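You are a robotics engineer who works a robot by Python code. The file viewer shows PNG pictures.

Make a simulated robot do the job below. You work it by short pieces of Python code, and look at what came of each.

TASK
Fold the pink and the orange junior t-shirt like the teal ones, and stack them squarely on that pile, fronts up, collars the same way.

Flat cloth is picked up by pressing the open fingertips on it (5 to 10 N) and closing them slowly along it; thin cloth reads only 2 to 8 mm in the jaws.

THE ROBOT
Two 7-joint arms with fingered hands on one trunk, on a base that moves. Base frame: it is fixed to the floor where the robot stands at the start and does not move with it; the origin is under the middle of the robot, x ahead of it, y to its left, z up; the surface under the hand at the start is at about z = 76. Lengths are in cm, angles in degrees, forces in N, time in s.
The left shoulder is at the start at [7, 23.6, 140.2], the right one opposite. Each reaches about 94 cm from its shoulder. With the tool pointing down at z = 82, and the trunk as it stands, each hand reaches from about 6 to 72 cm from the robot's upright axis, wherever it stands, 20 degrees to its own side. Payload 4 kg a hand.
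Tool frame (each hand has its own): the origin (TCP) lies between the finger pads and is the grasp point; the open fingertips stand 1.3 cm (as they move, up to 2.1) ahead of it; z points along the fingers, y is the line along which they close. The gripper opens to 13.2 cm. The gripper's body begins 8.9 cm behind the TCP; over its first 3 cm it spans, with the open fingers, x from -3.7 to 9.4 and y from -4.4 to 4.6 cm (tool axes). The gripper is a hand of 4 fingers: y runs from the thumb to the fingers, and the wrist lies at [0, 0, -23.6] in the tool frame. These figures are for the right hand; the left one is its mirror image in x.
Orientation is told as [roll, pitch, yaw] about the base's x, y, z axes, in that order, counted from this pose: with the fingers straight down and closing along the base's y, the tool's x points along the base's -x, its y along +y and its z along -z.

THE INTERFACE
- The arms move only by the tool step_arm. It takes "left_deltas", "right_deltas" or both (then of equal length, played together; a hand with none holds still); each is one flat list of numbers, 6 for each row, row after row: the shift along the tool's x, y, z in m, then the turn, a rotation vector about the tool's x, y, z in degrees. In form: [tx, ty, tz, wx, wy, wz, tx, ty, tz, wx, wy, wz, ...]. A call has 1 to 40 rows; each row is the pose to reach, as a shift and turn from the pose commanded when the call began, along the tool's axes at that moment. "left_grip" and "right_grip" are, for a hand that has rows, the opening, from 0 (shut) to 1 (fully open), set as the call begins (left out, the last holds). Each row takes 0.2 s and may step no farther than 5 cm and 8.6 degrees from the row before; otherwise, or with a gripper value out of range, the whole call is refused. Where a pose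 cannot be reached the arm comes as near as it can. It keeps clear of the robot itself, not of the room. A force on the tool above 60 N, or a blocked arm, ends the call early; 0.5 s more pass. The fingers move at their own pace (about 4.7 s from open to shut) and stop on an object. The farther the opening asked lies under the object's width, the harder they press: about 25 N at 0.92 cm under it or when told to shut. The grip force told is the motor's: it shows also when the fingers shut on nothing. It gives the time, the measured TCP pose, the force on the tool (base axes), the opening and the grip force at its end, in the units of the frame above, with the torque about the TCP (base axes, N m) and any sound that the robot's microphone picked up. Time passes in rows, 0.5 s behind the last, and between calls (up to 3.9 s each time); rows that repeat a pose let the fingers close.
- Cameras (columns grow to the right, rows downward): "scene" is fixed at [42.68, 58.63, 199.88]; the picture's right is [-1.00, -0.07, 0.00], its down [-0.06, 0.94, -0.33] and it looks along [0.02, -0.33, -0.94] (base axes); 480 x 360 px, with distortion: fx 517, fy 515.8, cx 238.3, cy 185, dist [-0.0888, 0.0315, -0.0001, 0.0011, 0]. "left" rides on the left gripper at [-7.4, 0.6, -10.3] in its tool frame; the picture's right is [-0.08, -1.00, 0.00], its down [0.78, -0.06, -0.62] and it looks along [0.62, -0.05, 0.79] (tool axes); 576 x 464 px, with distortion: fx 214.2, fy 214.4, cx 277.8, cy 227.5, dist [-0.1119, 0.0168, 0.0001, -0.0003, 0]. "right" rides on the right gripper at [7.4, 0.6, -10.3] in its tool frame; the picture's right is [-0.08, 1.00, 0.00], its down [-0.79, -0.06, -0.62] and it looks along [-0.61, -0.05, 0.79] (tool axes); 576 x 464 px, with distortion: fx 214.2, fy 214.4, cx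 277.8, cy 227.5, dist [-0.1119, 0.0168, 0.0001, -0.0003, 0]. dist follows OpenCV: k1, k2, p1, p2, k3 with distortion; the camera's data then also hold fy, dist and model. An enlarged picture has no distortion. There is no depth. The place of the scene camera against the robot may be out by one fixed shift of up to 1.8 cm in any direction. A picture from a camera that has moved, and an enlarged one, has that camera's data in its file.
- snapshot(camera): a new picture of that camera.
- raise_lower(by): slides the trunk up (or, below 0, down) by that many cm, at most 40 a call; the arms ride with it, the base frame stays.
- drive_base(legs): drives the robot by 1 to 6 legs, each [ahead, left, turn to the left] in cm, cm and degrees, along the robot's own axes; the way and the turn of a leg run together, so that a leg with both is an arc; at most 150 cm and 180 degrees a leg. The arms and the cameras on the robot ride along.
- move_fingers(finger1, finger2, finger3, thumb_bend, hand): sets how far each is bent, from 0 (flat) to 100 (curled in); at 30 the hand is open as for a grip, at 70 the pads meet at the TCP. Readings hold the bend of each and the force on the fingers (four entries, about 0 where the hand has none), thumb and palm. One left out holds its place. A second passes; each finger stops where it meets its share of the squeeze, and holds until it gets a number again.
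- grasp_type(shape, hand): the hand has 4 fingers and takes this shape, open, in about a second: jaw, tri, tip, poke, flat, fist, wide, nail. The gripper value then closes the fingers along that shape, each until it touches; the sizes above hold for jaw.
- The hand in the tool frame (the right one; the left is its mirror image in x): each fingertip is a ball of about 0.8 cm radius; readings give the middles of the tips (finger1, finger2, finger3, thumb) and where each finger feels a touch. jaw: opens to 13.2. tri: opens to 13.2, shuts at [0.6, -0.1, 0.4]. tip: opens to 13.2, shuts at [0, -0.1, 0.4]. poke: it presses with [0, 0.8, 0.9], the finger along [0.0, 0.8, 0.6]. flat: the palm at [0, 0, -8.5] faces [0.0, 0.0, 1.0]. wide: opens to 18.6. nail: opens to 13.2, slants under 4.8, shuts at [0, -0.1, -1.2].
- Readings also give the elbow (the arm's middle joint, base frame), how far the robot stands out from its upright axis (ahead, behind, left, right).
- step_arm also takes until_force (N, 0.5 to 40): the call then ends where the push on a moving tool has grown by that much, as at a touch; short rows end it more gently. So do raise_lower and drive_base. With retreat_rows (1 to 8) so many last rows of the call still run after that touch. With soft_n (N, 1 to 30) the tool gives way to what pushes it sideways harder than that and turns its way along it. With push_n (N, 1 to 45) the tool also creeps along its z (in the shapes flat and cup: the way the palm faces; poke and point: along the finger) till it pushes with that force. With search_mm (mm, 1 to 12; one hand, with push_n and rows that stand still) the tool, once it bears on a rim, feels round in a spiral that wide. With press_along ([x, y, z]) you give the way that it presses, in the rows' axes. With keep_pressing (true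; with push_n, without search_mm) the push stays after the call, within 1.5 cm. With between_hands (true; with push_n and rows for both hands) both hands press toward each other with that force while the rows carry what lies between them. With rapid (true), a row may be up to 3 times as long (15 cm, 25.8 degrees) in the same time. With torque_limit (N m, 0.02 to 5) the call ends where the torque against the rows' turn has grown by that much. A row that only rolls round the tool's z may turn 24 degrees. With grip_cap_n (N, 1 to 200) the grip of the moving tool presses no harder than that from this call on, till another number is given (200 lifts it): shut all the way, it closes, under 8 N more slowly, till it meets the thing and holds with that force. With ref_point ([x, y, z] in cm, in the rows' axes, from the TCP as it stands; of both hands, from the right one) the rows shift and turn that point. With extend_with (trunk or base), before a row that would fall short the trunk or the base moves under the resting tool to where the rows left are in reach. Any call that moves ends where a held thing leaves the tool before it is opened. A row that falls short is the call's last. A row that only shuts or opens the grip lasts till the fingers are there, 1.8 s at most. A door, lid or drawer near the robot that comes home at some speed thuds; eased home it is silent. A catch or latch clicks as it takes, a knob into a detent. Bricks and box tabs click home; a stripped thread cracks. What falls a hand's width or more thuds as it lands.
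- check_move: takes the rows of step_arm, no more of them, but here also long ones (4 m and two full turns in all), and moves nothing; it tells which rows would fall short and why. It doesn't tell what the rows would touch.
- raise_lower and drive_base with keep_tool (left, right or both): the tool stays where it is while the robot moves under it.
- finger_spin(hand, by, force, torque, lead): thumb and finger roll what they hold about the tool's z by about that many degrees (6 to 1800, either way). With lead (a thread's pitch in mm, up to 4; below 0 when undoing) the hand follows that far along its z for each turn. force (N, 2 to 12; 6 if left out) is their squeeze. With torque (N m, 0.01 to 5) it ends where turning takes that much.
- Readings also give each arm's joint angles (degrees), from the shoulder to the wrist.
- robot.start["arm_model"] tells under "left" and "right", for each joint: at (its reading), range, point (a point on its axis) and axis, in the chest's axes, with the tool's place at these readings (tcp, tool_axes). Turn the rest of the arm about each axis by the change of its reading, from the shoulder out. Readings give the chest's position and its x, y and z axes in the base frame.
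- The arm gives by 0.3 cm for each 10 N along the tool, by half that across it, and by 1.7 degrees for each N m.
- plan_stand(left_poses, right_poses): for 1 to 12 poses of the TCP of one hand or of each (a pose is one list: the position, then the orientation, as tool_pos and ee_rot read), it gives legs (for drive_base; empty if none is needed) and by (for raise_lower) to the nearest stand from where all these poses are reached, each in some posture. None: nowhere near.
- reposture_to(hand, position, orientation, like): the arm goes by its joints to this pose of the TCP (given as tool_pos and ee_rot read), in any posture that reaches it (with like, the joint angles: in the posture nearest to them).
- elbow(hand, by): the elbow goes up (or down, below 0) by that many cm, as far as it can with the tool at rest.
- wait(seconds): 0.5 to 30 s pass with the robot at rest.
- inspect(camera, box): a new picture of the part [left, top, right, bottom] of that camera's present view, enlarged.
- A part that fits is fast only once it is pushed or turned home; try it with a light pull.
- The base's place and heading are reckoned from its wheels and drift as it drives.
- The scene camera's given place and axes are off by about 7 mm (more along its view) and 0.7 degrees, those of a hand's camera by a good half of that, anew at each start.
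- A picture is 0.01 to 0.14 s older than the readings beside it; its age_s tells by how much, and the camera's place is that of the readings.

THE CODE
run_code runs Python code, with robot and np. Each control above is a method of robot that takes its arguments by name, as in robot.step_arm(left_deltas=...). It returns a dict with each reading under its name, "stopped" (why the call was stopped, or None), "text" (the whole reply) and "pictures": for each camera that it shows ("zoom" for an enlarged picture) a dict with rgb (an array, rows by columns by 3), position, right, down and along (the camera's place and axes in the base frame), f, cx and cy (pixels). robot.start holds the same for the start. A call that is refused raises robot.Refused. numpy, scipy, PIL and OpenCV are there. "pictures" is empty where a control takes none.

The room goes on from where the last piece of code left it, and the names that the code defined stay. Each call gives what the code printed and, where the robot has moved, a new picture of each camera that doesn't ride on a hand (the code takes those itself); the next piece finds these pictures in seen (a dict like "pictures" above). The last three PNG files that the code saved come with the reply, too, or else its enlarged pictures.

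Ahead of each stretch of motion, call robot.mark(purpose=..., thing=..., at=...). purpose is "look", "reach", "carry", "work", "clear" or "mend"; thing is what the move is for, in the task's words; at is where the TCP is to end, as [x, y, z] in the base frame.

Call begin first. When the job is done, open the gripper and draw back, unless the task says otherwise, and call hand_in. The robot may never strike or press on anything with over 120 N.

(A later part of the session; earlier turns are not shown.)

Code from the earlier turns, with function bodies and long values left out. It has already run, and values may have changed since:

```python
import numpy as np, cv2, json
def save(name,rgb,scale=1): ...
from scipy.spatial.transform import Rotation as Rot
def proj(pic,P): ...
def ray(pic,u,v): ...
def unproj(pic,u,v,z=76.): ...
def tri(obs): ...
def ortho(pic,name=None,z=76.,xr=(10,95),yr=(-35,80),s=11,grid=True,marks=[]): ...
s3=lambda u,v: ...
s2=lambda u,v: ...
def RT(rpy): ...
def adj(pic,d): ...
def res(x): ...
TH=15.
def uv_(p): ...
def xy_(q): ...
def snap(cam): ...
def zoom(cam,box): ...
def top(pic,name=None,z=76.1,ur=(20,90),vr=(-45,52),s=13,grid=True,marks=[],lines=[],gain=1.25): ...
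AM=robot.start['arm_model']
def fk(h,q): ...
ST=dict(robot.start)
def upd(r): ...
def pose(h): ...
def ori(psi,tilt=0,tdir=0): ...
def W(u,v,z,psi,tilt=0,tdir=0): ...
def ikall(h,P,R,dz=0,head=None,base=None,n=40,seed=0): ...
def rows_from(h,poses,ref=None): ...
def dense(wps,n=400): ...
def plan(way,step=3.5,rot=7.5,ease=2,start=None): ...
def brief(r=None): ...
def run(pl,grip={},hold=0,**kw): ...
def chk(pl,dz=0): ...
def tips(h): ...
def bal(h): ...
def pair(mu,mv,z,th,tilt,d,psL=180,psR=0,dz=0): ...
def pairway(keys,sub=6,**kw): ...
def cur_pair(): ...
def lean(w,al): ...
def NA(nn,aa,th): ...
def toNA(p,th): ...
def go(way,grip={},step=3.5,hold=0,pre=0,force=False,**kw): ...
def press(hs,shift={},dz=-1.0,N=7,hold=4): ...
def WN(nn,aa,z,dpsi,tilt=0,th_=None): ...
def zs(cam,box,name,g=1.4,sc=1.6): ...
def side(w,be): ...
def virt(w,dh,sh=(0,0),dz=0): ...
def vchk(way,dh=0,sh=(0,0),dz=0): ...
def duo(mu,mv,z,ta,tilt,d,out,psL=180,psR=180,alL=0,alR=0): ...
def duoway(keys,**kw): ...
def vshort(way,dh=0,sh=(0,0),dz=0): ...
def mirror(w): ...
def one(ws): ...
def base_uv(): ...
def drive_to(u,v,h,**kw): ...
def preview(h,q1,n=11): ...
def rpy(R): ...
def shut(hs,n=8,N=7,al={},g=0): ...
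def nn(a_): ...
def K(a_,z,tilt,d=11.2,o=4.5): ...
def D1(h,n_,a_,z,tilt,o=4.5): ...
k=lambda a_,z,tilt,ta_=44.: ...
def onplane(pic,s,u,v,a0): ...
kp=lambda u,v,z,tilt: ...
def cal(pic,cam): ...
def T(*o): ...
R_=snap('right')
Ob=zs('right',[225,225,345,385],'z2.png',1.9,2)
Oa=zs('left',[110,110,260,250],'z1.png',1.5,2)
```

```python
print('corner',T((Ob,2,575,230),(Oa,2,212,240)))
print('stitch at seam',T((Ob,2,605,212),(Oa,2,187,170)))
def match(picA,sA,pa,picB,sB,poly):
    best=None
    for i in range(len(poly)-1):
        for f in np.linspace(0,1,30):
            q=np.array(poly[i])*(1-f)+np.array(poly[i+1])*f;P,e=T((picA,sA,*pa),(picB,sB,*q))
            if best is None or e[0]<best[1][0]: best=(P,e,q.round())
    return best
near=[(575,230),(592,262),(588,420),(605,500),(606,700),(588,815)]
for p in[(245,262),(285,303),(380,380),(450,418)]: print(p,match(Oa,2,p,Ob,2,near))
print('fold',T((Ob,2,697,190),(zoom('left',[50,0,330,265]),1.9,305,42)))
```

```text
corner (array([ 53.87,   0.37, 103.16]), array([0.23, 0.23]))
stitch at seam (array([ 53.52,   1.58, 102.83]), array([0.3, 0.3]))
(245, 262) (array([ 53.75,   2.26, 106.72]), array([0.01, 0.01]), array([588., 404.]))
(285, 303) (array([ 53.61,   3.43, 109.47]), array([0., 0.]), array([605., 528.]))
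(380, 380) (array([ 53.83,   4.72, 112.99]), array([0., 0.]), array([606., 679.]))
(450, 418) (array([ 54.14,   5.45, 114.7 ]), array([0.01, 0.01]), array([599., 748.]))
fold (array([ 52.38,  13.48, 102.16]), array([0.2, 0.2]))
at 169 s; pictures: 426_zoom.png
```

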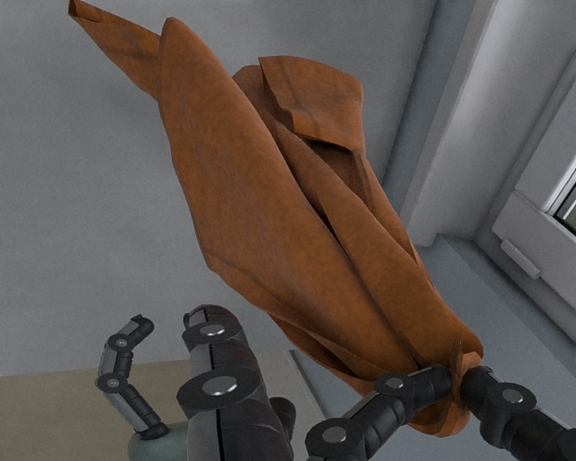

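```python
gp=np.array([54.2,3.9,105.1]);Rg=ori(185,66,95);zu=uv_(Rg[:,2]);print(zu,uv_(Rg[:,1]))
tcp=gp-.5*zu
robot.mark(purpose='reach',thing='orange t-shirt',at=list(xy_(tcp)))
way=dict(right=[(xy_(tcp-6.5*zu),Rg)])
t=vshort(dict(right=way['right']+[(xy_(tcp),Rg)]));print(t)
if t=='OK':
    upd(robot.grasp_type(shape='tip',hand='right'))
    r=go(way,grip=dict(right=.27),step=1.0,hold=2)
R_=snap('right');save('r.png',np.clip(R_['rgb']*1.4,0,255).astype(np.uint8),1.8);Ob2=zs('right',[200,130,370,320],'z2.png',1.9,2)
```

```text
[-0.08  0.91 -0.41] [-1.   -0.09  0.  ]
OK
left uvz [ 56.99   9.93 124.97] psi -152 z-axis [ 0.66 -0.12 -0.74] F [0.0, -1.5, -3.2] w 0.39 gf 25.1 ff [0.0, 0.0, 0.0, 0.1, 0.0, 0.1] 
    q [128.1, 13.3, -102.1, 115.4, -69.7, -10.1, 29.4] elb [ 33.  41. 156.]
right uvz [ 54.79  -2.51 107.95] psi -175 z-axis [-0.08  0.91 -0.41] F [0.0, -0.1, 0.0] w 3.69 gf 0.0 ff [0.0, 0.0, 0.1, 0.0, 0.0, 0.0] 
    q [89.0, 65.3, -110.6, 99.5, -21.0, 47.1, -36.4] elb [ 30. -42. 133.]
t 172.9 stopped None base [-1.45, 9.68, 19.8] chest z 134.78
at 173 s; pictures: scene, r.png, z2.png
```

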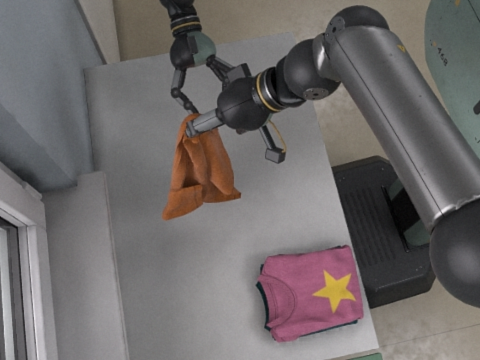

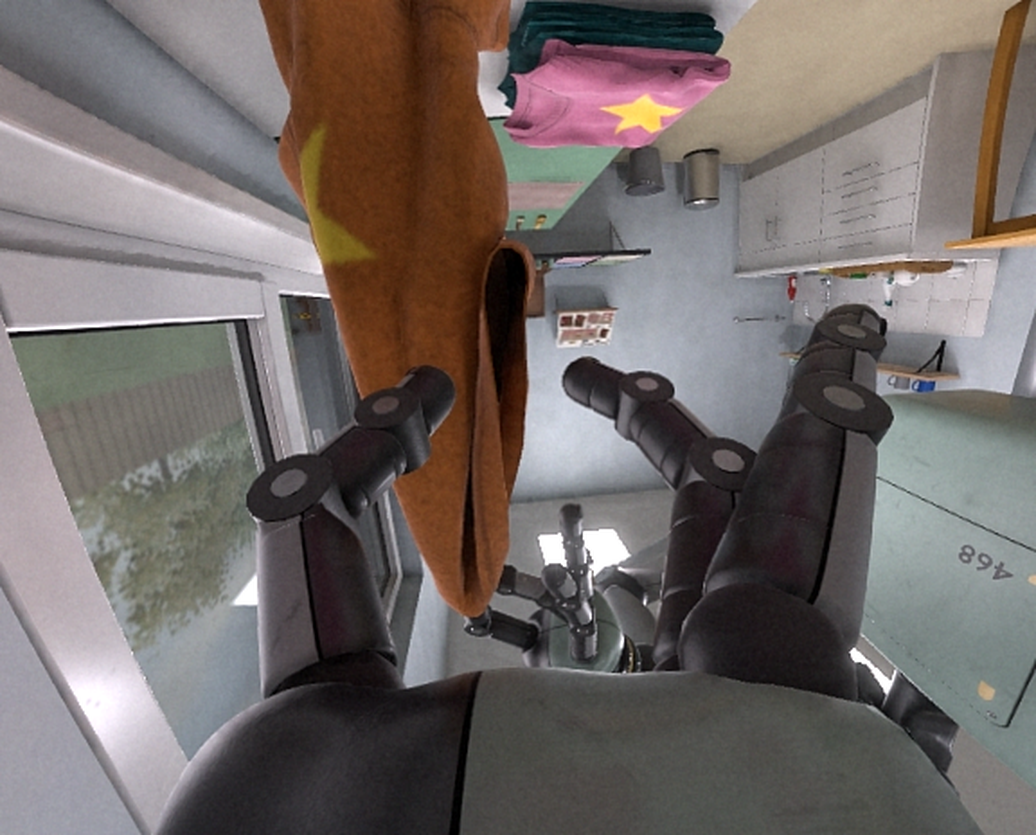

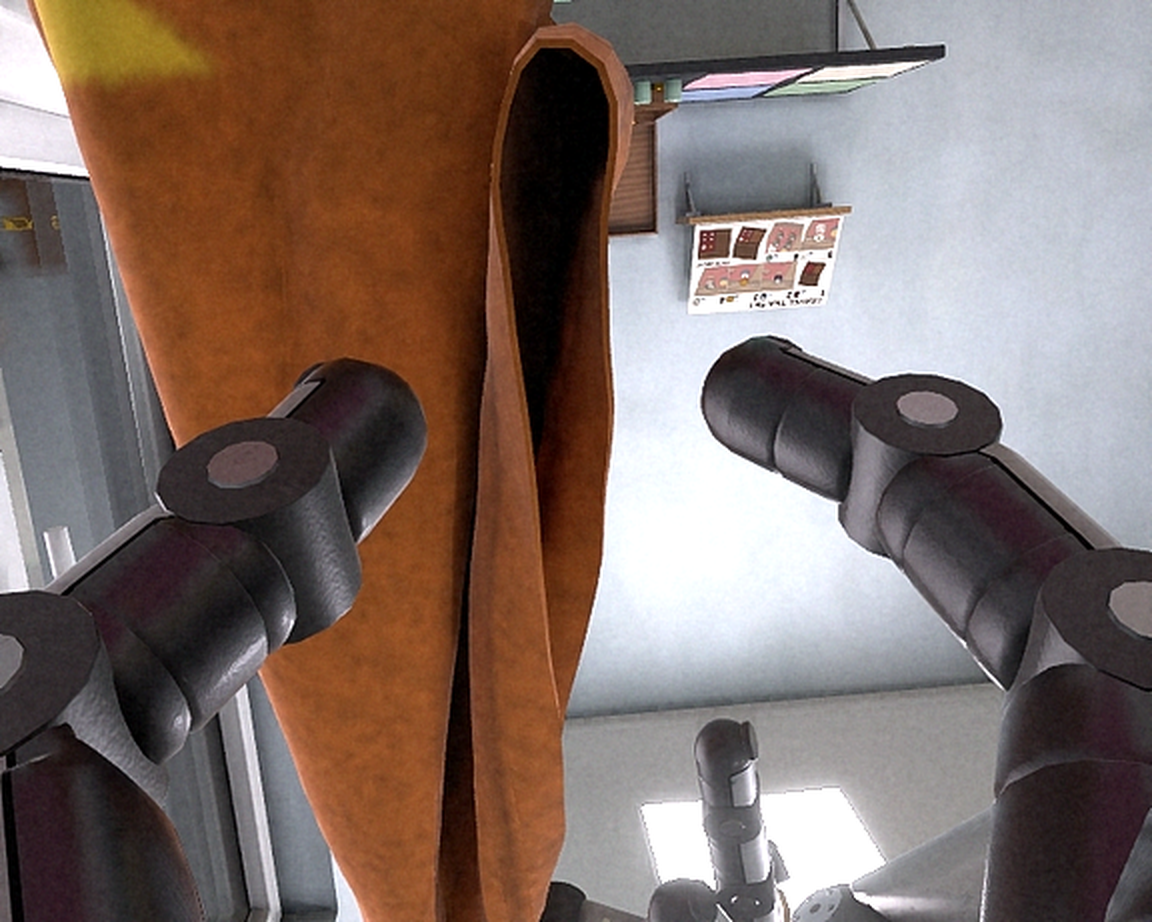

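```python
print('corner',T((Ob,2,552,222),(Ob2,2,557,42)),T((Ob,2,575,230),(Oa,2,212,240),(Ob2,2,590,57)))
print('star',T((Ob,2,350,190),(Ob2,2,208,72)))
r=go(dict(right=[(xy_(tcp+[.1,0,.1]),Rg)]),step=1.5)
a_=zs('right',[200,130,370,320],'z1.png',1.9,1.6);c_=zs('left',[110,110,260,250],'z3.png',1.5,1.6)
```

```text
corner (array([ 54.15,   0.29, 102.86]), array([0.08, 0.08])) (array([ 53.82,   0.29, 103.09]), array([0.18, 0.29, 0.12]))
star (array([ 60.46,   5.47, 102.15]), array([0.05, 0.05]))
left uvz [ 56.99   9.94 124.97] psi -152 z-axis [ 0.66 -0.12 -0.74] F [0.1, -1.6, -3.2] w 0.39 gf 25.5 ff [0.0, 0.0, 0.0, 0.0, 0.1, 0.0] 
    q [128.1, 13.3, -102.1, 115.4, -69.7, -10.1, 29.5] elb [ 33.  41. 156.]
right uvz [ 54.37   3.47 105.41] psi -175 z-axis [-0.08  0.91 -0.41] F [-0.1, -0.2, 0.5] w 3.69 gf 0.0 ff [0.0, 0.1, 0.0, 0.0, 0.0, 0.1] 
    q [83.5, 59.1, -108.4, 100.5, -16.8, 39.5, -34.0] elb [ 33. -40. 132.]
t 174.7 stopped None base [-1.45, 9.68, 19.8] chest z 134.77
at 175 s; pictures: scene, z1.png, z3.png
```

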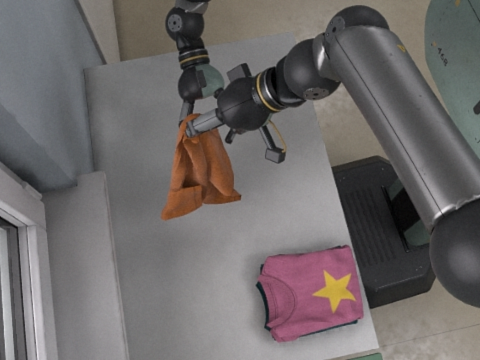

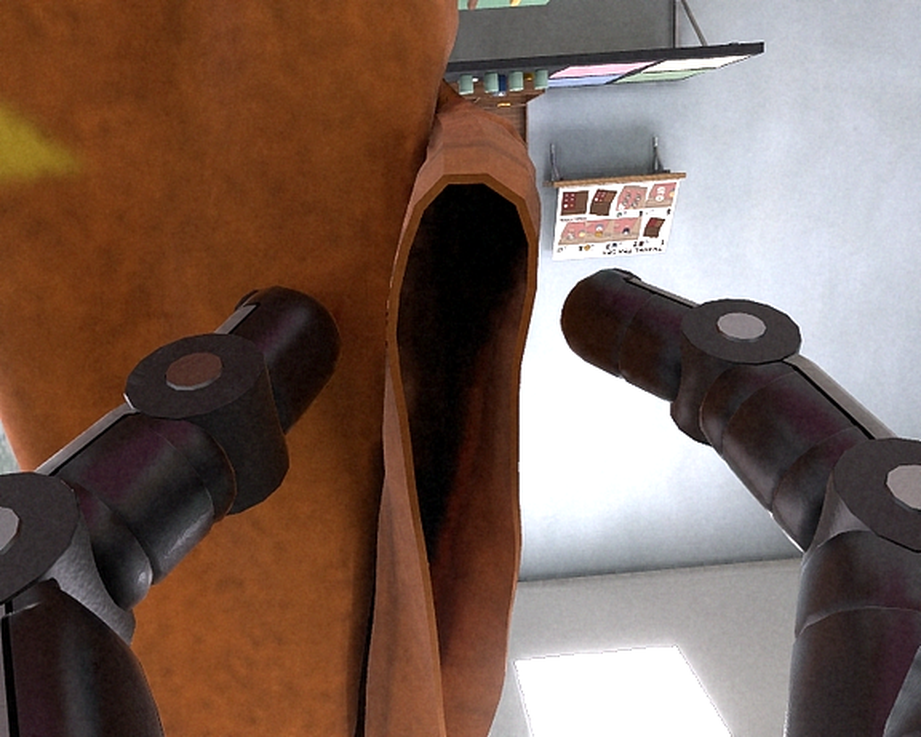

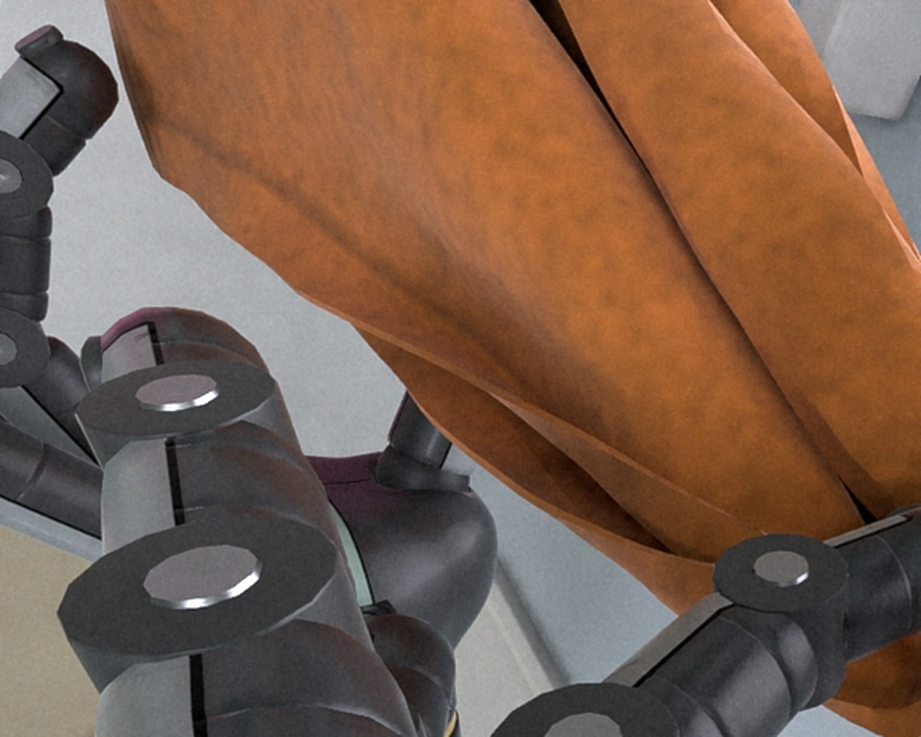

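```python
r=upd(robot.step_arm(right_deltas=[0]*6*9,right_grip=0));brief()
a_=zs('right',[200,130,370,320],'z1.png',1.9,1.6)
robot.mark(purpose='work',thing='orange t-shirt',at=list(xy_([56,-12,124.5])))
way=dict(left=[W(57,10,125,194,42,-6),W(56.5,10,125,187,42,-3),W(56,10,124.5,180,42,0)],right=[W(54.8,-2,108,185,58,78),W(55.5,-9,115.5,183,45,42),W(56,-11.5,124.5,180,42,0)])
r=go(way,step=2.4)
L=snap('left');R_=snap('right');save('l.png',L['rgb'],1.5);save('r.png',np.clip(R_['rgb']*1.3,0,255).astype(np.uint8),1.5)
```

```text
left uvz [ 56.99   9.93 124.97] psi -152 z-axis [ 0.66 -0.12 -0.74] F [0.1, -1.5, -3.3] w 0.39 gf 25.2 ff [0.0, 0.0, 0.0, 0.0, 0.0, 0.0] 
    q [128.1, 13.3, -102.1, 115.4, -69.7, -10.1, 29.5] elb [ 33.  41. 156.]
right uvz [ 54.36   3.45 105.41] psi -175 z-axis [-0.08  0.91 -0.41] F [0.3, -0.3, 0.6] w 0.0 gf 24.6 ff [0.0, 0.0, 0.1, 0.1, 0.0, 0.1] 
    q [83.5, 59.1, -108.4, 100.6, -16.8, 39.6, -34.0] elb [ 33. -40. 132.]
t 179.2 stopped None base [-1.45, 9.68, 19.8] chest z 134.77
left uvz [ 55.99  10.14 124.44] psi 180 z-axis [ 0.67  0.   -0.74] F [0.7, -1.8, -2.6] w 0.36 gf 24.9 ff [0.0, 0.0, 0.0, 0.1, 0.1, 0.1] 
    q [134.6, 5.2, -107.7, 114.7, -70.2, -6.0, 14.6] elb [ 32.  36. 159.]
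right uvz [ 56.1  -11.39 124.53] psi 180 z-axis [ 0.66 -0.   -0.75] F [-0.5, 0.2, -0.3] w 0.0 gf 24.1 ff [0.0, 0.1, 0.0, 0.0, 0.1, 0.0] 
    q [133.4, 55.4, -107.8, 137.1, -81.3, -11.8, -5.5] elb [ 29. -39. 150.]
t 183.1 stopped None base [-1.45, 9.68, 19.8] chest z 134.95
at 184 s; pictures: scene, z1.png, l.png, r.png
```

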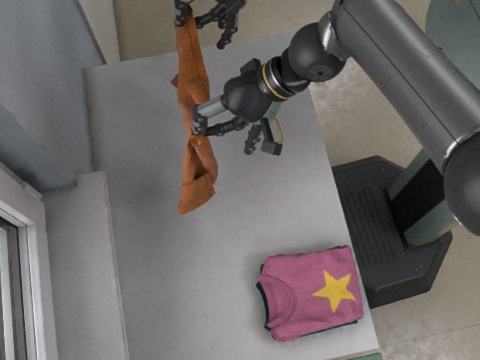

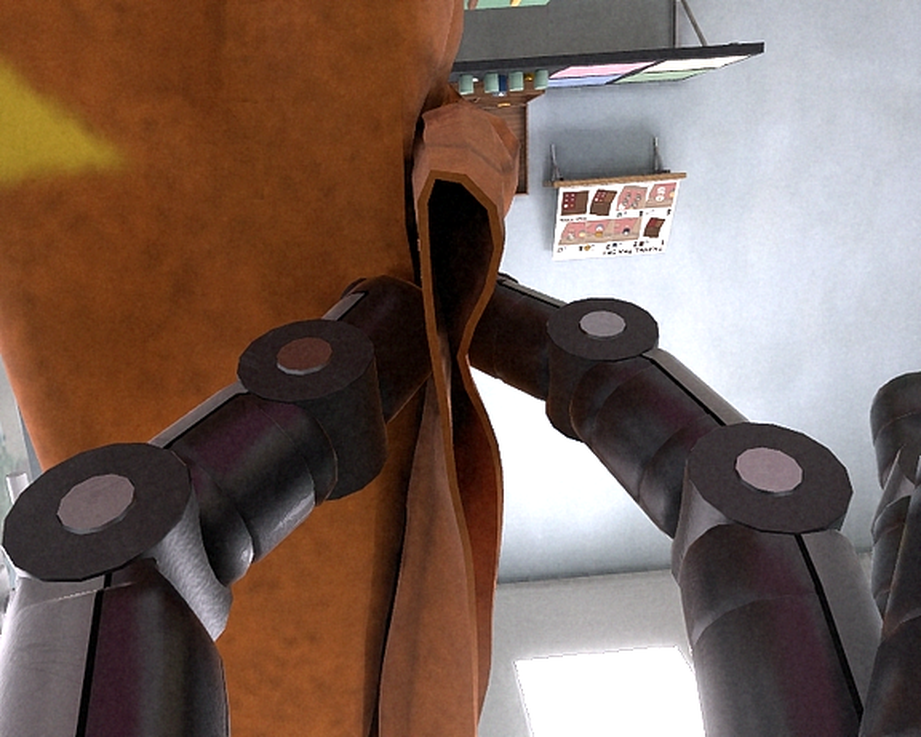

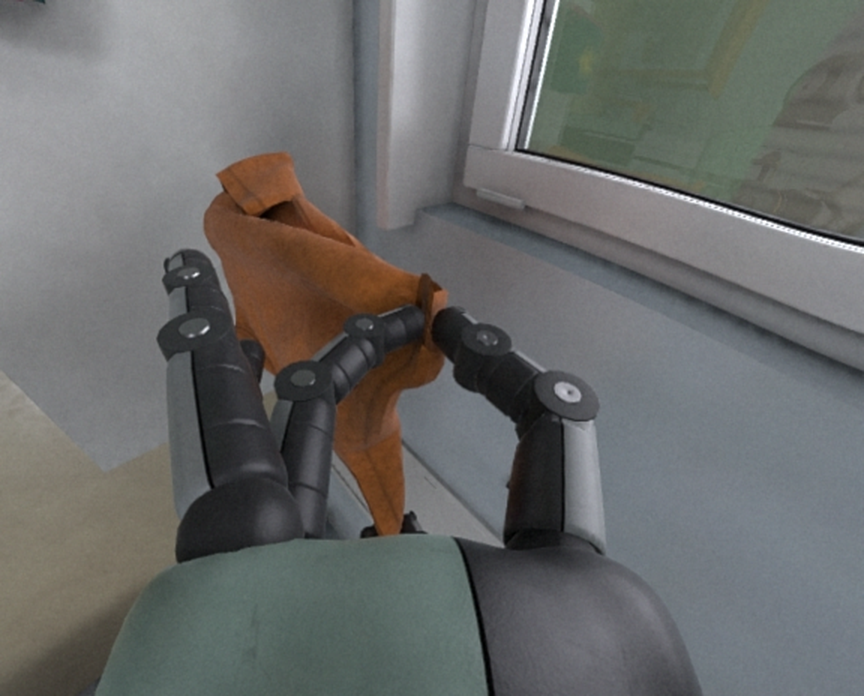

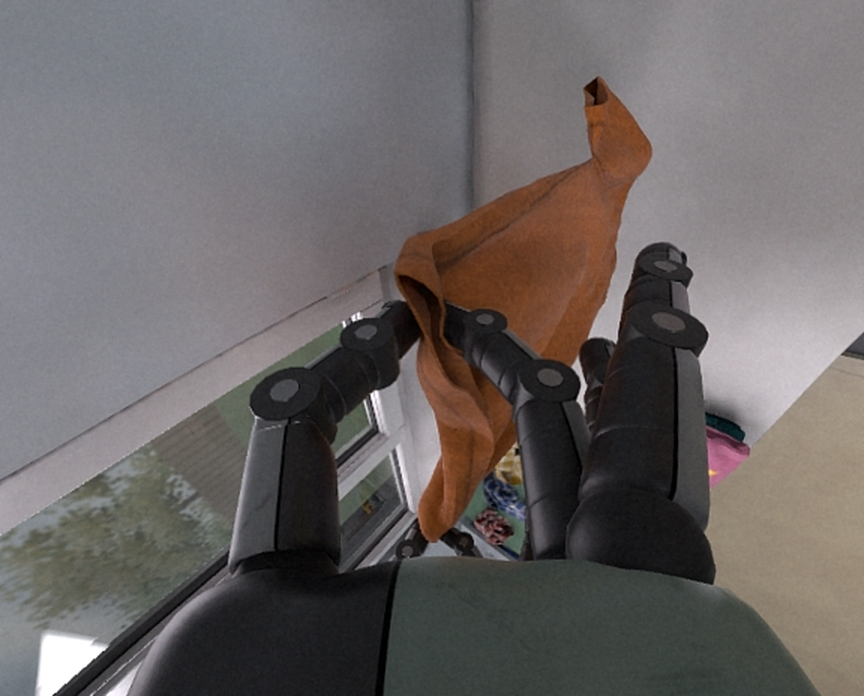

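```python
brief()
```

```text
left uvz [ 55.99  10.14 124.44] psi 180 z-axis [ 0.67  0.   -0.74] F [0.7, -1.8, -2.6] w 0.36 gf 24.9 ff [0.0, 0.0, 0.0, 0.1, 0.1, 0.1] 
    q [134.6, 5.2, -107.7, 114.7, -70.2, -6.0, 14.6] elb [ 32.  36. 159.]
right uvz [ 56.1  -11.39 124.53] psi 180 z-axis [ 0.66 -0.   -0.75] F [-0.5, 0.2, -0.3] w 0.0 gf 24.1 ff [0.0, 0.1, 0.0, 0.0, 0.1, 0.0] 
    q [133.4, 55.4, -107.8, 137.1, -81.3, -11.8, -5.5] elb [ 29. -39. 150.]
t 183.1 stopped None base [-1.45, 9.68, 19.8] chest z 134.95
at 184 s; pictures: none, as the robot has not moved
```

```python
pS=snap('scene');pL=snap('left');pR=snap('right')
save('S.png',np.clip(pS['rgb']*1.2,0,255).astype(np.uint8),2);save('L.png',np.clip(pL['rgb']*1.3,0,255).astype(np.uint8),1.8);save('R.png',np.clip(pR['rgb']*1.3,0,255).astype(np.uint8),1.8)
print(uv_(pL['position']),uv_(pL['along']),uv_(pR['position']),uv_(pR['along']))
```

```text
[ 48.62  17.66 132.  ] [ 0.57 -0.61 -0.55] [ 48.8  -18.99 132.01] [ 0.56  0.62 -0.55]
at 186 s; pictures: S.png, L.png, R.png
```

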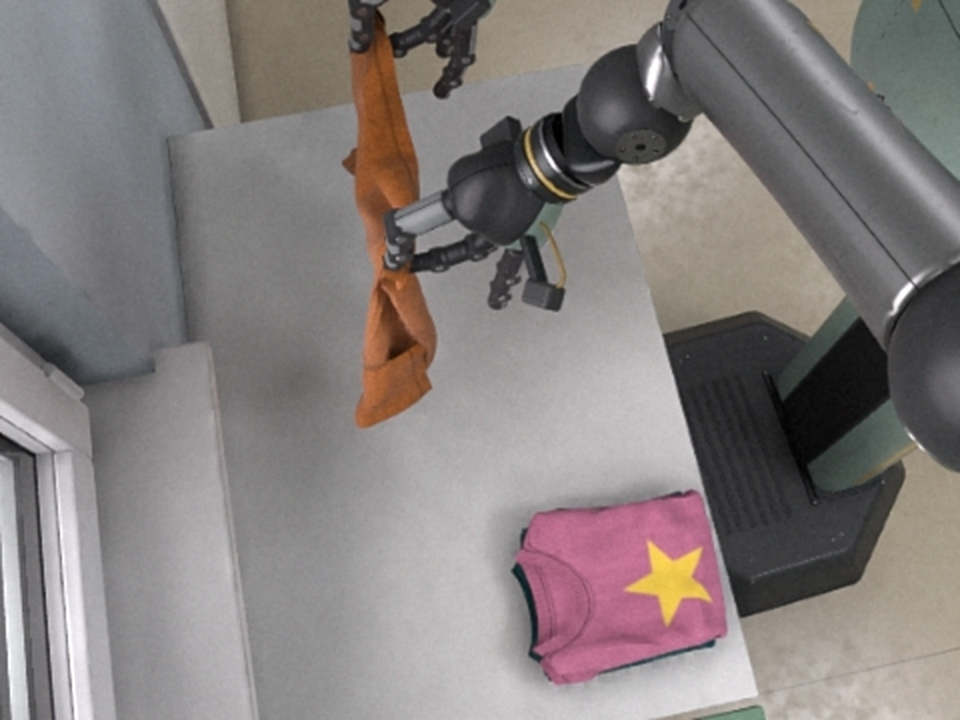

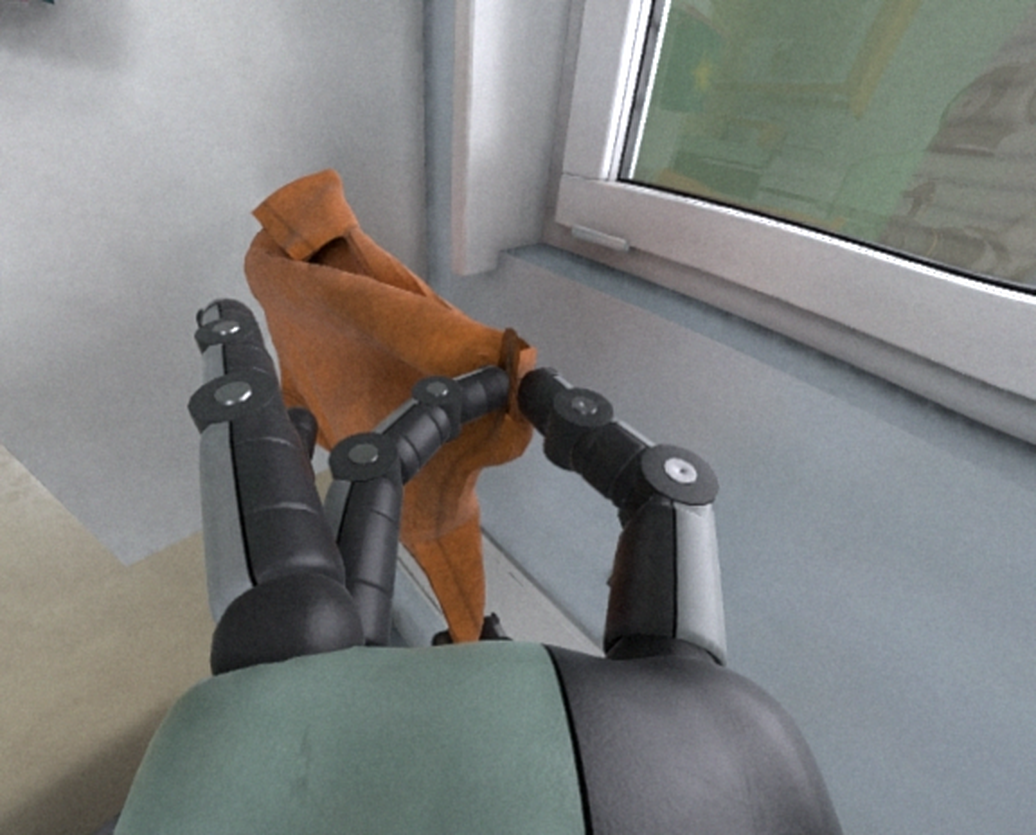

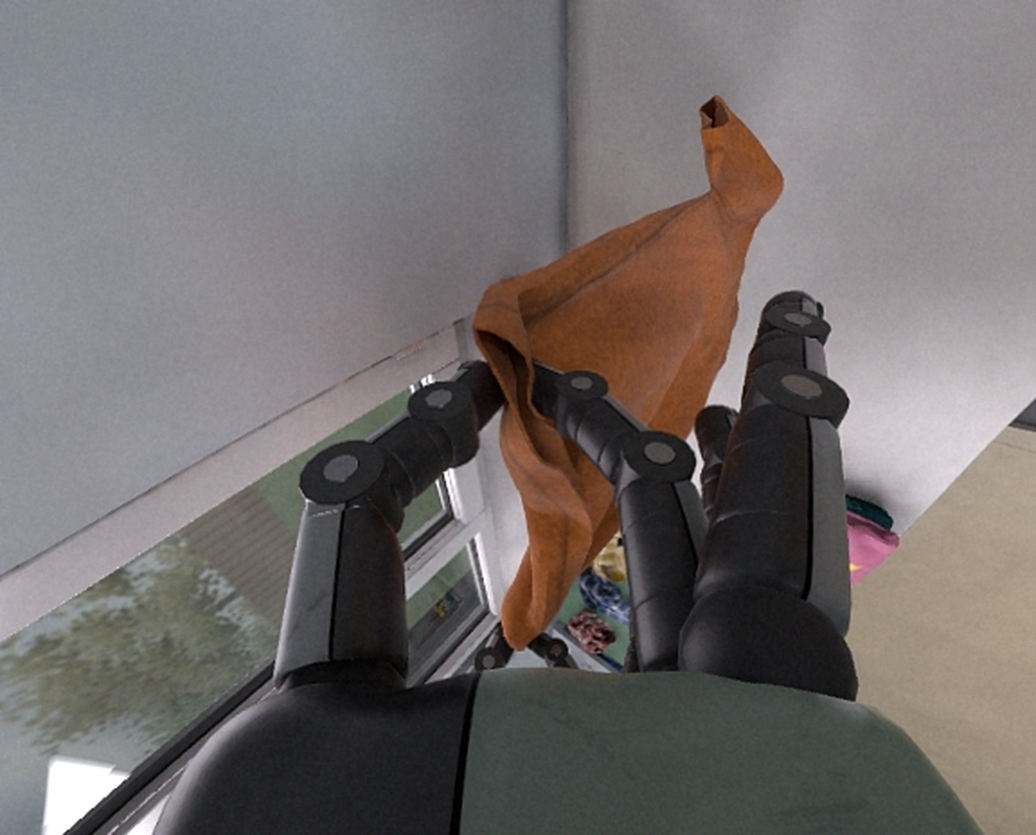

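```python
z1=zs('left',[130,80,330,280],'z1.png',1.6,1.6);z2=zs('scene',[150,70,250,220],'z2.png',1.4,1.8);z3=zs('right',[240,240,360,380],'z3.png',1.6,1.6)
```

```text
at 186 s; pictures: z1.png, z2.png, z3.png
```

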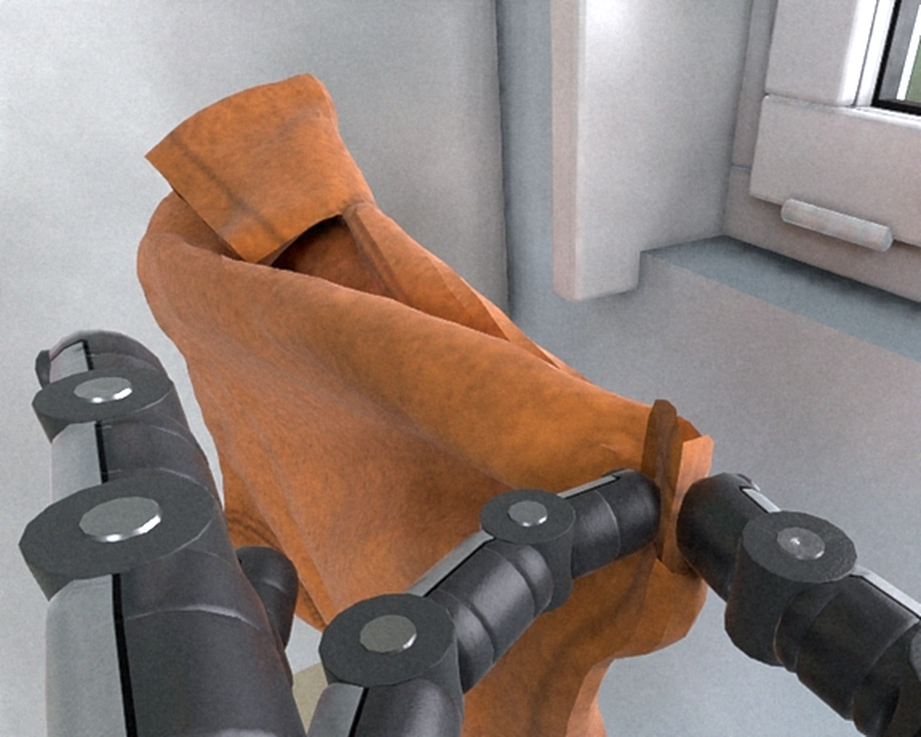

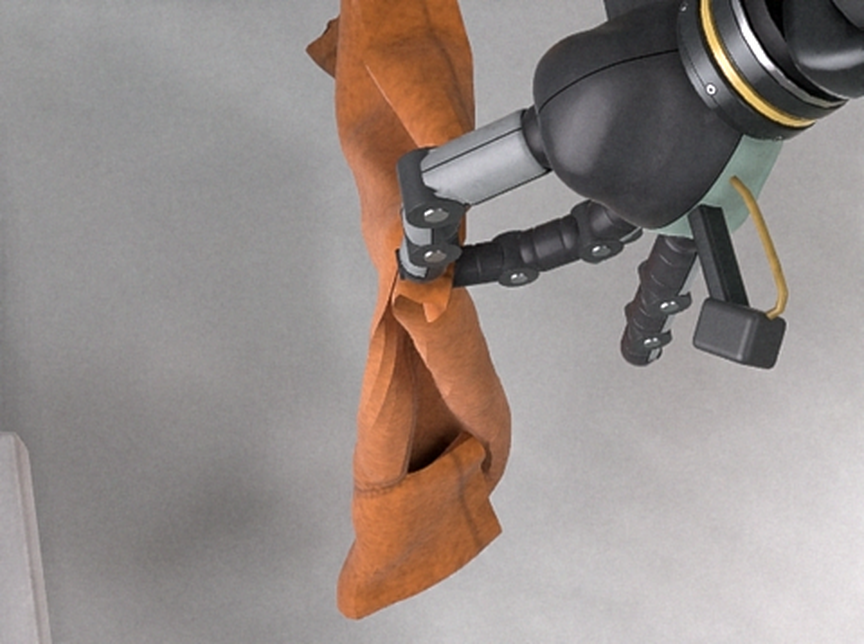

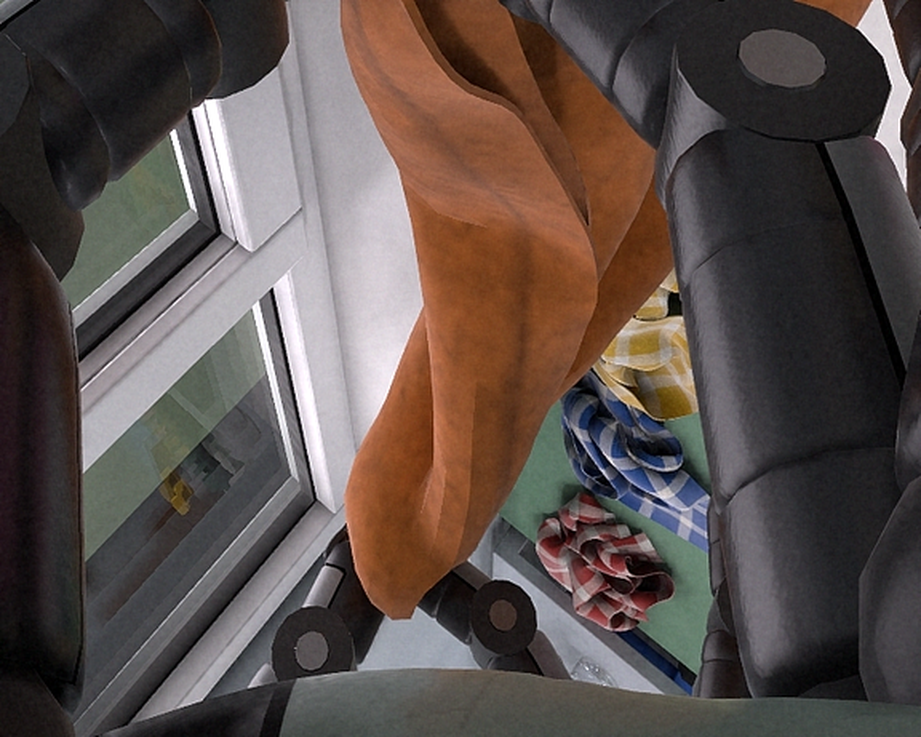

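```python
robot.mark(purpose='work',thing='orange t-shirt',at=list(xy_([56,13.6,124.4])))
pl={}
for h,s in(('left',1),('right',-1)):
    P,R=pose(h);pl[h]=[(P+xy_([0,s*.35*(i+1),0]),R) for i in range(10)]
r=run(pl,until_force=3.5);brief()
print(np.linalg.norm(pose('left')[0]-pose('right')[0]))
pS=snap('scene');pL=snap('left');pR=snap('right')
save('S.png',np.clip(pS['rgb']*1.2,0,255).astype(np.uint8),2);z1=zs('left',[130,80,360,380],'z1.png',1.6,1.8);z3=zs('right',[230,40,460,380],'z3.png',1.6,1.8)
```

```text
left uvz [ 55.98  12.67 124.49] psi 180 z-axis [ 0.67  0.   -0.74] F [1.4, -4.3, -2.9] w 0.36 gf 25.1 ff [0.1, 0.0, 0.0, 0.1, 0.1, 0.0] 
    q [135.0, 9.5, -108.4, 117.9, -69.9, -6.8, 13.2] elb [ 31.  39. 159.]
right uvz [ 56.11 -13.84 124.49] psi -180 z-axis [ 0.66 -0.   -0.75] F [-1.1, 2.6, -0.3] w 0.0 gf 25.0 ff [0.0, 0.0, 0.0, 0.0, 0.0, 0.1] 
    q [144.1, 58.4, -120.3, 137.4, -74.9, -10.6, -10.3] elb [ 26. -40. 150.]
t 188.1 stopped stopped in row 10 (left hand): the force on the tool changed by as much as was asked; the commanded pose now lies on the row's line, as far along as the tool got base [-1.45, 9.68, 19.8] chest z 134.81
26.51785247715207
at 190 s; pictures: scene, S.png, z1.png, z3.png
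```

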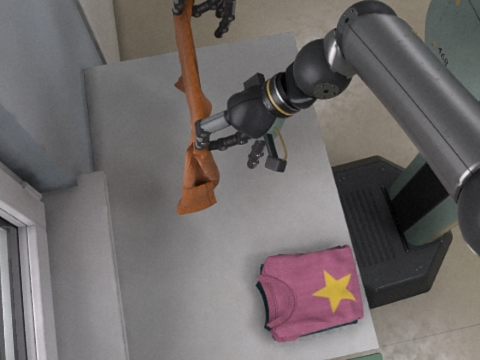

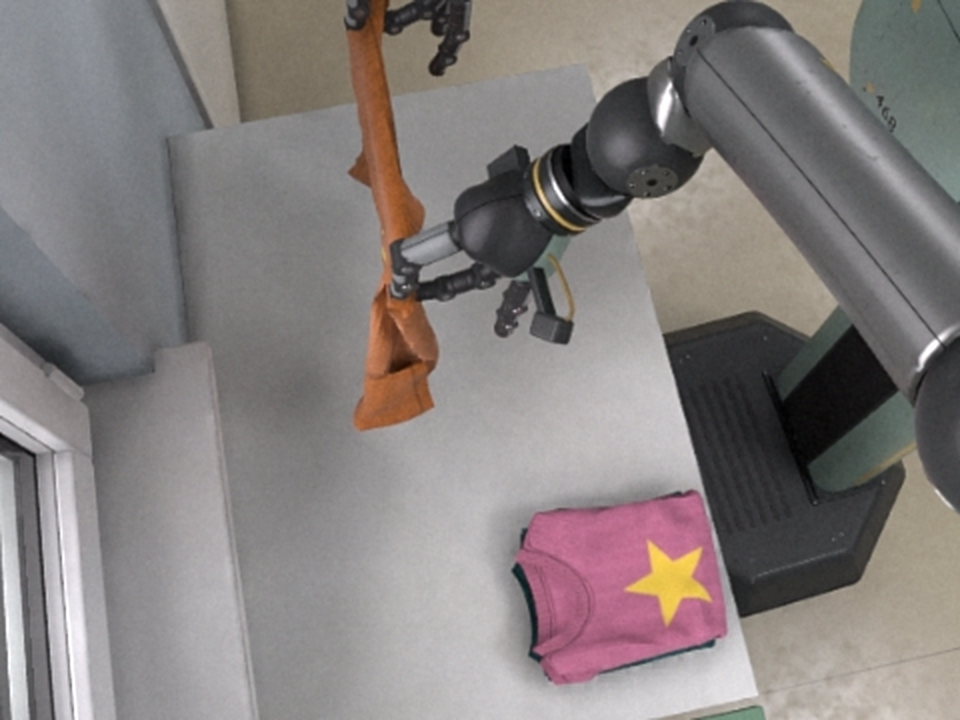

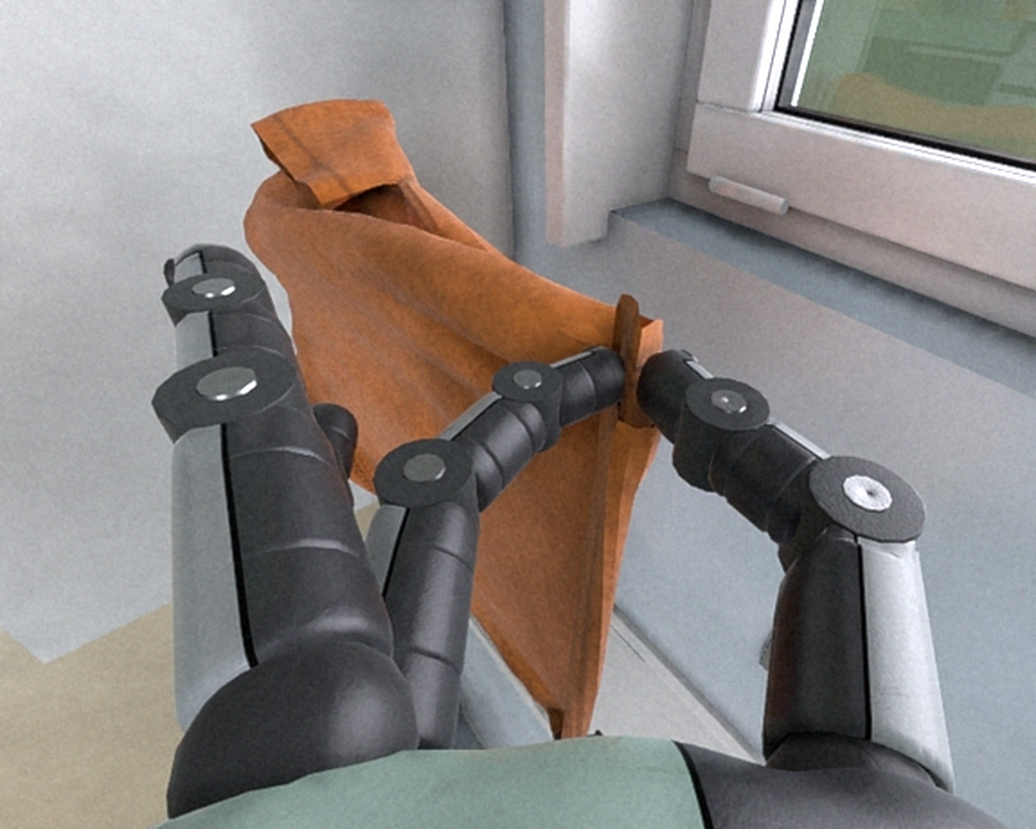

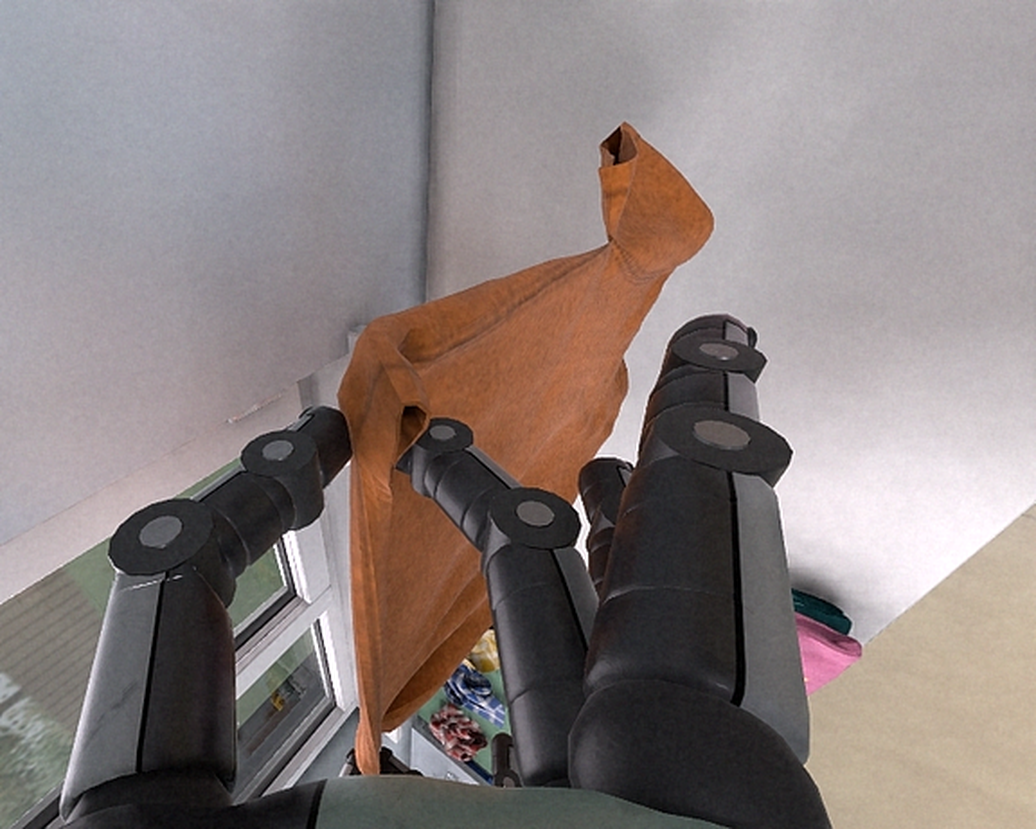

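```python
def track(h,poses,base,cz,q0):
    """follow poses from q0 with the base at (u,v,heading); gives list of (q,err,elbow uvz)"""
    c=xy_([base[0],base[1],cz]);C=Rot.from_euler('z',base[2]+TH,degrees=True).as_matrix();c=c+C@np.array([.6,-.2,0])
    rg=np.array(AM[h]['range']);q=np.array(q0,float);out=[];mid=rg.mean(1);hw=(rg[:,1]-rg[:,0])/2
    for P,R in poses:
        Pl=C.T@(P-c);Rl=C.T@R
        for it in range(80):
            p,Rr,pts,ax=fk(h,q);e=np.r_[Pl-p,20*Rot.from_matrix(Rl@Rr.T).as_rotvec()]
            if np.linalg.norm(e)<.03 and it>4: break
            J=np.vstack([np.cross(ax,p-pts).T,20*ax.T]);Ji=J.T@np.linalg.inv(J@J.T+2*np.eye(6))
            x=(q-mid)/hw;g=-np.sign(x)*np.clip(np.abs(x)-.8,0,1)*.3*(it<40)
            dq=Ji@e+(np.eye(7)-np.linalg.pinv(J)@J)@g;dq*=min(1,.3/np.abs(dq).max())
            q=np.clip(q+np.degrees(dq),rg[:,0],rg[:,1])
        out.append((q.copy(),np.linalg.norm(e),uv_(C@pts[3]+c),uv_(C@pts[5]+c)))
    return out
def chain(wps,n=8):
    o=[]
    for a,b in zip(wps[:-1],wps[1:]):
        rv=Rot.from_matrix(a[1].T@b[1]).as_rotvec()
        o+=[(a[0]+(b[0]-a[0])*t,a[1]@Rot.from_rotvec(rv*t).as_matrix()) for t in np.linspace(0,1,n+1)[1:]]
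    return o
def show(h,wps,base,cz,q0=None):
    o=track(h,chain([wps[0]]+wps),base,cz,ST[h+'_joint angles'] if q0 is None else q0)
    for x in o[7::8]: print(' ',h,x[0].round(0),'err %.1f'%x[1],'elb',x[2].round(0))
    return o[-1][0]
base=(8,-7.5,0)
for cz in(123,116):
    print('cz',cz)
    show('left',[W(45,5.8,110,180,20),W(71,5.8,79,180,3),W(60,10,88,135,0),W(71,7,78,90),W(71,1,85,90,20,90),W(71,-4.5,80,90,35,90),W(71,-22,78,-180,0),W(71,-22,78,-90,0)],base,cz)
    show('right',[W(45,-20.8,110,180,20),W(71,-20.8,79,180,3),W(55,-5,88,135,0),W(38,16,78,90),W(38,1,92,90,20,90),W(38,-14,80,90,35,90),W(38,-31,78,180),W(38,-31,78,-90)],base,cz)
```

```text
cz 123
  left [ 146.   36. -105.  144.  -69.   21.   22.] err 2.9 elb [ 33.  34. 147.]
  left [  93.   14. -125.   69.  -57.   12.  -32.] err 0.0 elb [ 50.  22. 123.]
  left [ 106.   32. -120.  103.  -66.    9.  -66.] err 0.0 elb [ 45.  32. 130.]
  left [  91.   14. -124.   64.  -59.   15. -126.] err 0.0 elb [ 50.  21. 122.]
  left [  94.  -12. -131.   44.  -80.   21. -126.] err 0.0 elb [ 49.   6. 123.]
  left [ 100.  -23. -147.   35.  -38.   74.  -91.] err 26.3 elb [ 46.   1. 126.]
  left [  83.  -23. -147.   19.  -23.   61.   12.] err 11.4 elb [ 46.   1. 117.]
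  left [  83.  -23. -147.   19.  -23.   61.  102.] err 11.4 elb [ 46.   1. 117.]
  right [ 145.   34. -105.  144.  -68.   21.   23.] err 2.4 elb [ 33. -48. 148.]
  right [  93.   13. -125.   69.  -57.   12.  -31.] err 0.0 elb [ 50. -37. 123.]
  right [  99.    5. -108.   96.  -72.    7.   45.] err 0.0 elb [ 50. -32. 128.]
  right [ 69. -23. -99.  69. -84. -17.  99.] err 6.4 elb [ 44. -15. 112.]
  right [ 93.  11. -95. 130. -67. -10. 117.] err 0.0 elb [ 50. -35. 124.]
  right [  68.   57. -107.  134.  -36.  -18.   57.] err 0.0 elb [ 35. -59. 114.]
  right [  85.   53. -119.  136.  -68.  -25.  -11.] err 0.0 elb [ 38. -58. 119.]
  right [  85.   53. -119.  136.  -68.  -25. -101.] err 0.0 elb [ 38. -57. 120.]
cz 116
  left [ 153.   38. -101.  141.  -72.   33.   15.] err 0.0 elb [ 29.  35. 142.]
  left [ 102.   16. -125.   75.  -60.   17.  -29.] err 0.0 elb [ 49.  23. 122.]
  left [ 115.   32. -120.  105.  -69.   16.  -65.] err 0.0 elb [ 44.  32. 128.]
  left [  99.   16. -124.   70.  -63.   19. -123.] err 0.0 elb [ 49.  22. 120.]
  left [ 104.  -11. -133.   52.  -80.   29. -124.] err 0.0 elb [ 48.   7. 122.]
  left [ 108.  -23. -147.   41.  -46.   73.  -98.] err 21.8 elb [ 46.   0. 123.]
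  left [  93.  -23. -147.   28.  -40.   57.   -2.] err 7.0 elb [ 47.   1. 115.]
  left [  93.  -23. -147.   28.  -40.   57.   88.] err 7.0 elb [ 47.   1. 115.]
  right [ 153.   36. -101.  141.  -72.   33.   16.] err 0.0 elb [ 29. -50. 142.]
  right [ 102.   15. -126.   75.  -60.   17.  -28.] err 0.0 elb [ 49. -38. 122.]
  right [ 109.    6. -108.   99.  -71.   17.   48.] err 0.0 elb [ 48. -32. 127.]
  right [ 83. -23. -98.  77. -84.  -4. 107.] err 6.3 elb [ 46. -15. 112.]
  right [103.  12. -90. 132. -67.   1. 123.] err 0.0 elb [ 49. -36. 124.]
  right [  77.   59. -102.  142.  -45.  -14.   70.] err 0.0 elb [ 35. -60. 111.]
  right [ 101.   53. -121.  144.  -71.  -14.   -2.] err 0.7 elb [ 38. -58. 119.]
  right [ 101.   53. -121.  144.  -71.  -14.  -92.] err 0.7 elb [ 38. -58. 119.]
at 190 s; pictures: none, as the robot has not moved
```

```python
def marg(h,wps,base,cz,q0=None):
    o=track(h,chain([wps[0]]+wps,5),base,cz,ST[h+'_joint angles'] if q0 is None else q0)[4:]
    rg=np.array(AM[h]['range']);Q=np.array([x[0] for x in o]);m=np.minimum(Q-rg[:,0],rg[:,1]-Q).min(0)
    return max(x[1] for x in o),m
vc=-7.5
FL=dict(left=[W(71,vc+14,78,90),W(71,vc+9,85,90,10,90),W(71,vc+3,80,90,20,90)],right=[W(38,vc+23,78,90),W(38,vc+9,92,90,10,90),W(38,vc-6,80,90,20,90)])
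FR=dict(left=[W(71,vc-14,78,90),W(71,vc-9,85,90,10,-90),W(71,vc-3,80,90,15,-90)],right=[W(38,vc-23,78,90),W(38,vc-9,92,90,10,-90),W(38,vc+6,80,90,15,-90)])
qL=[100,20,-120,80,-60,12,-100];qR=[100,25,-115,110,-66,8,50]
for nm,F in(('L',FL),('R',FR)):
  res=[]
  for bu in(0,6):
    for bv in(-5,3,11,19):
      for hd in(-15,-30,-45):
        for cz in(120,128):
            e1,m1=marg('left',F['left'],(bu,bv,hd),cz,qL);e2,m2=marg('right',F['right'],(bu,bv,hd),cz,qR)
            if max(e1,e2)<.2: res.append((min(m1.min(),m2.min()),bu,bv,hd,cz,m1.round(0),m2.round(0)))
  res.sort(key=lambda t:-t[0])
  for x in res[:12]: print(nm,np.round(x[0]),*x[1:])
```

```text
at 190 s; pictures: none, as the robot has not moved
```

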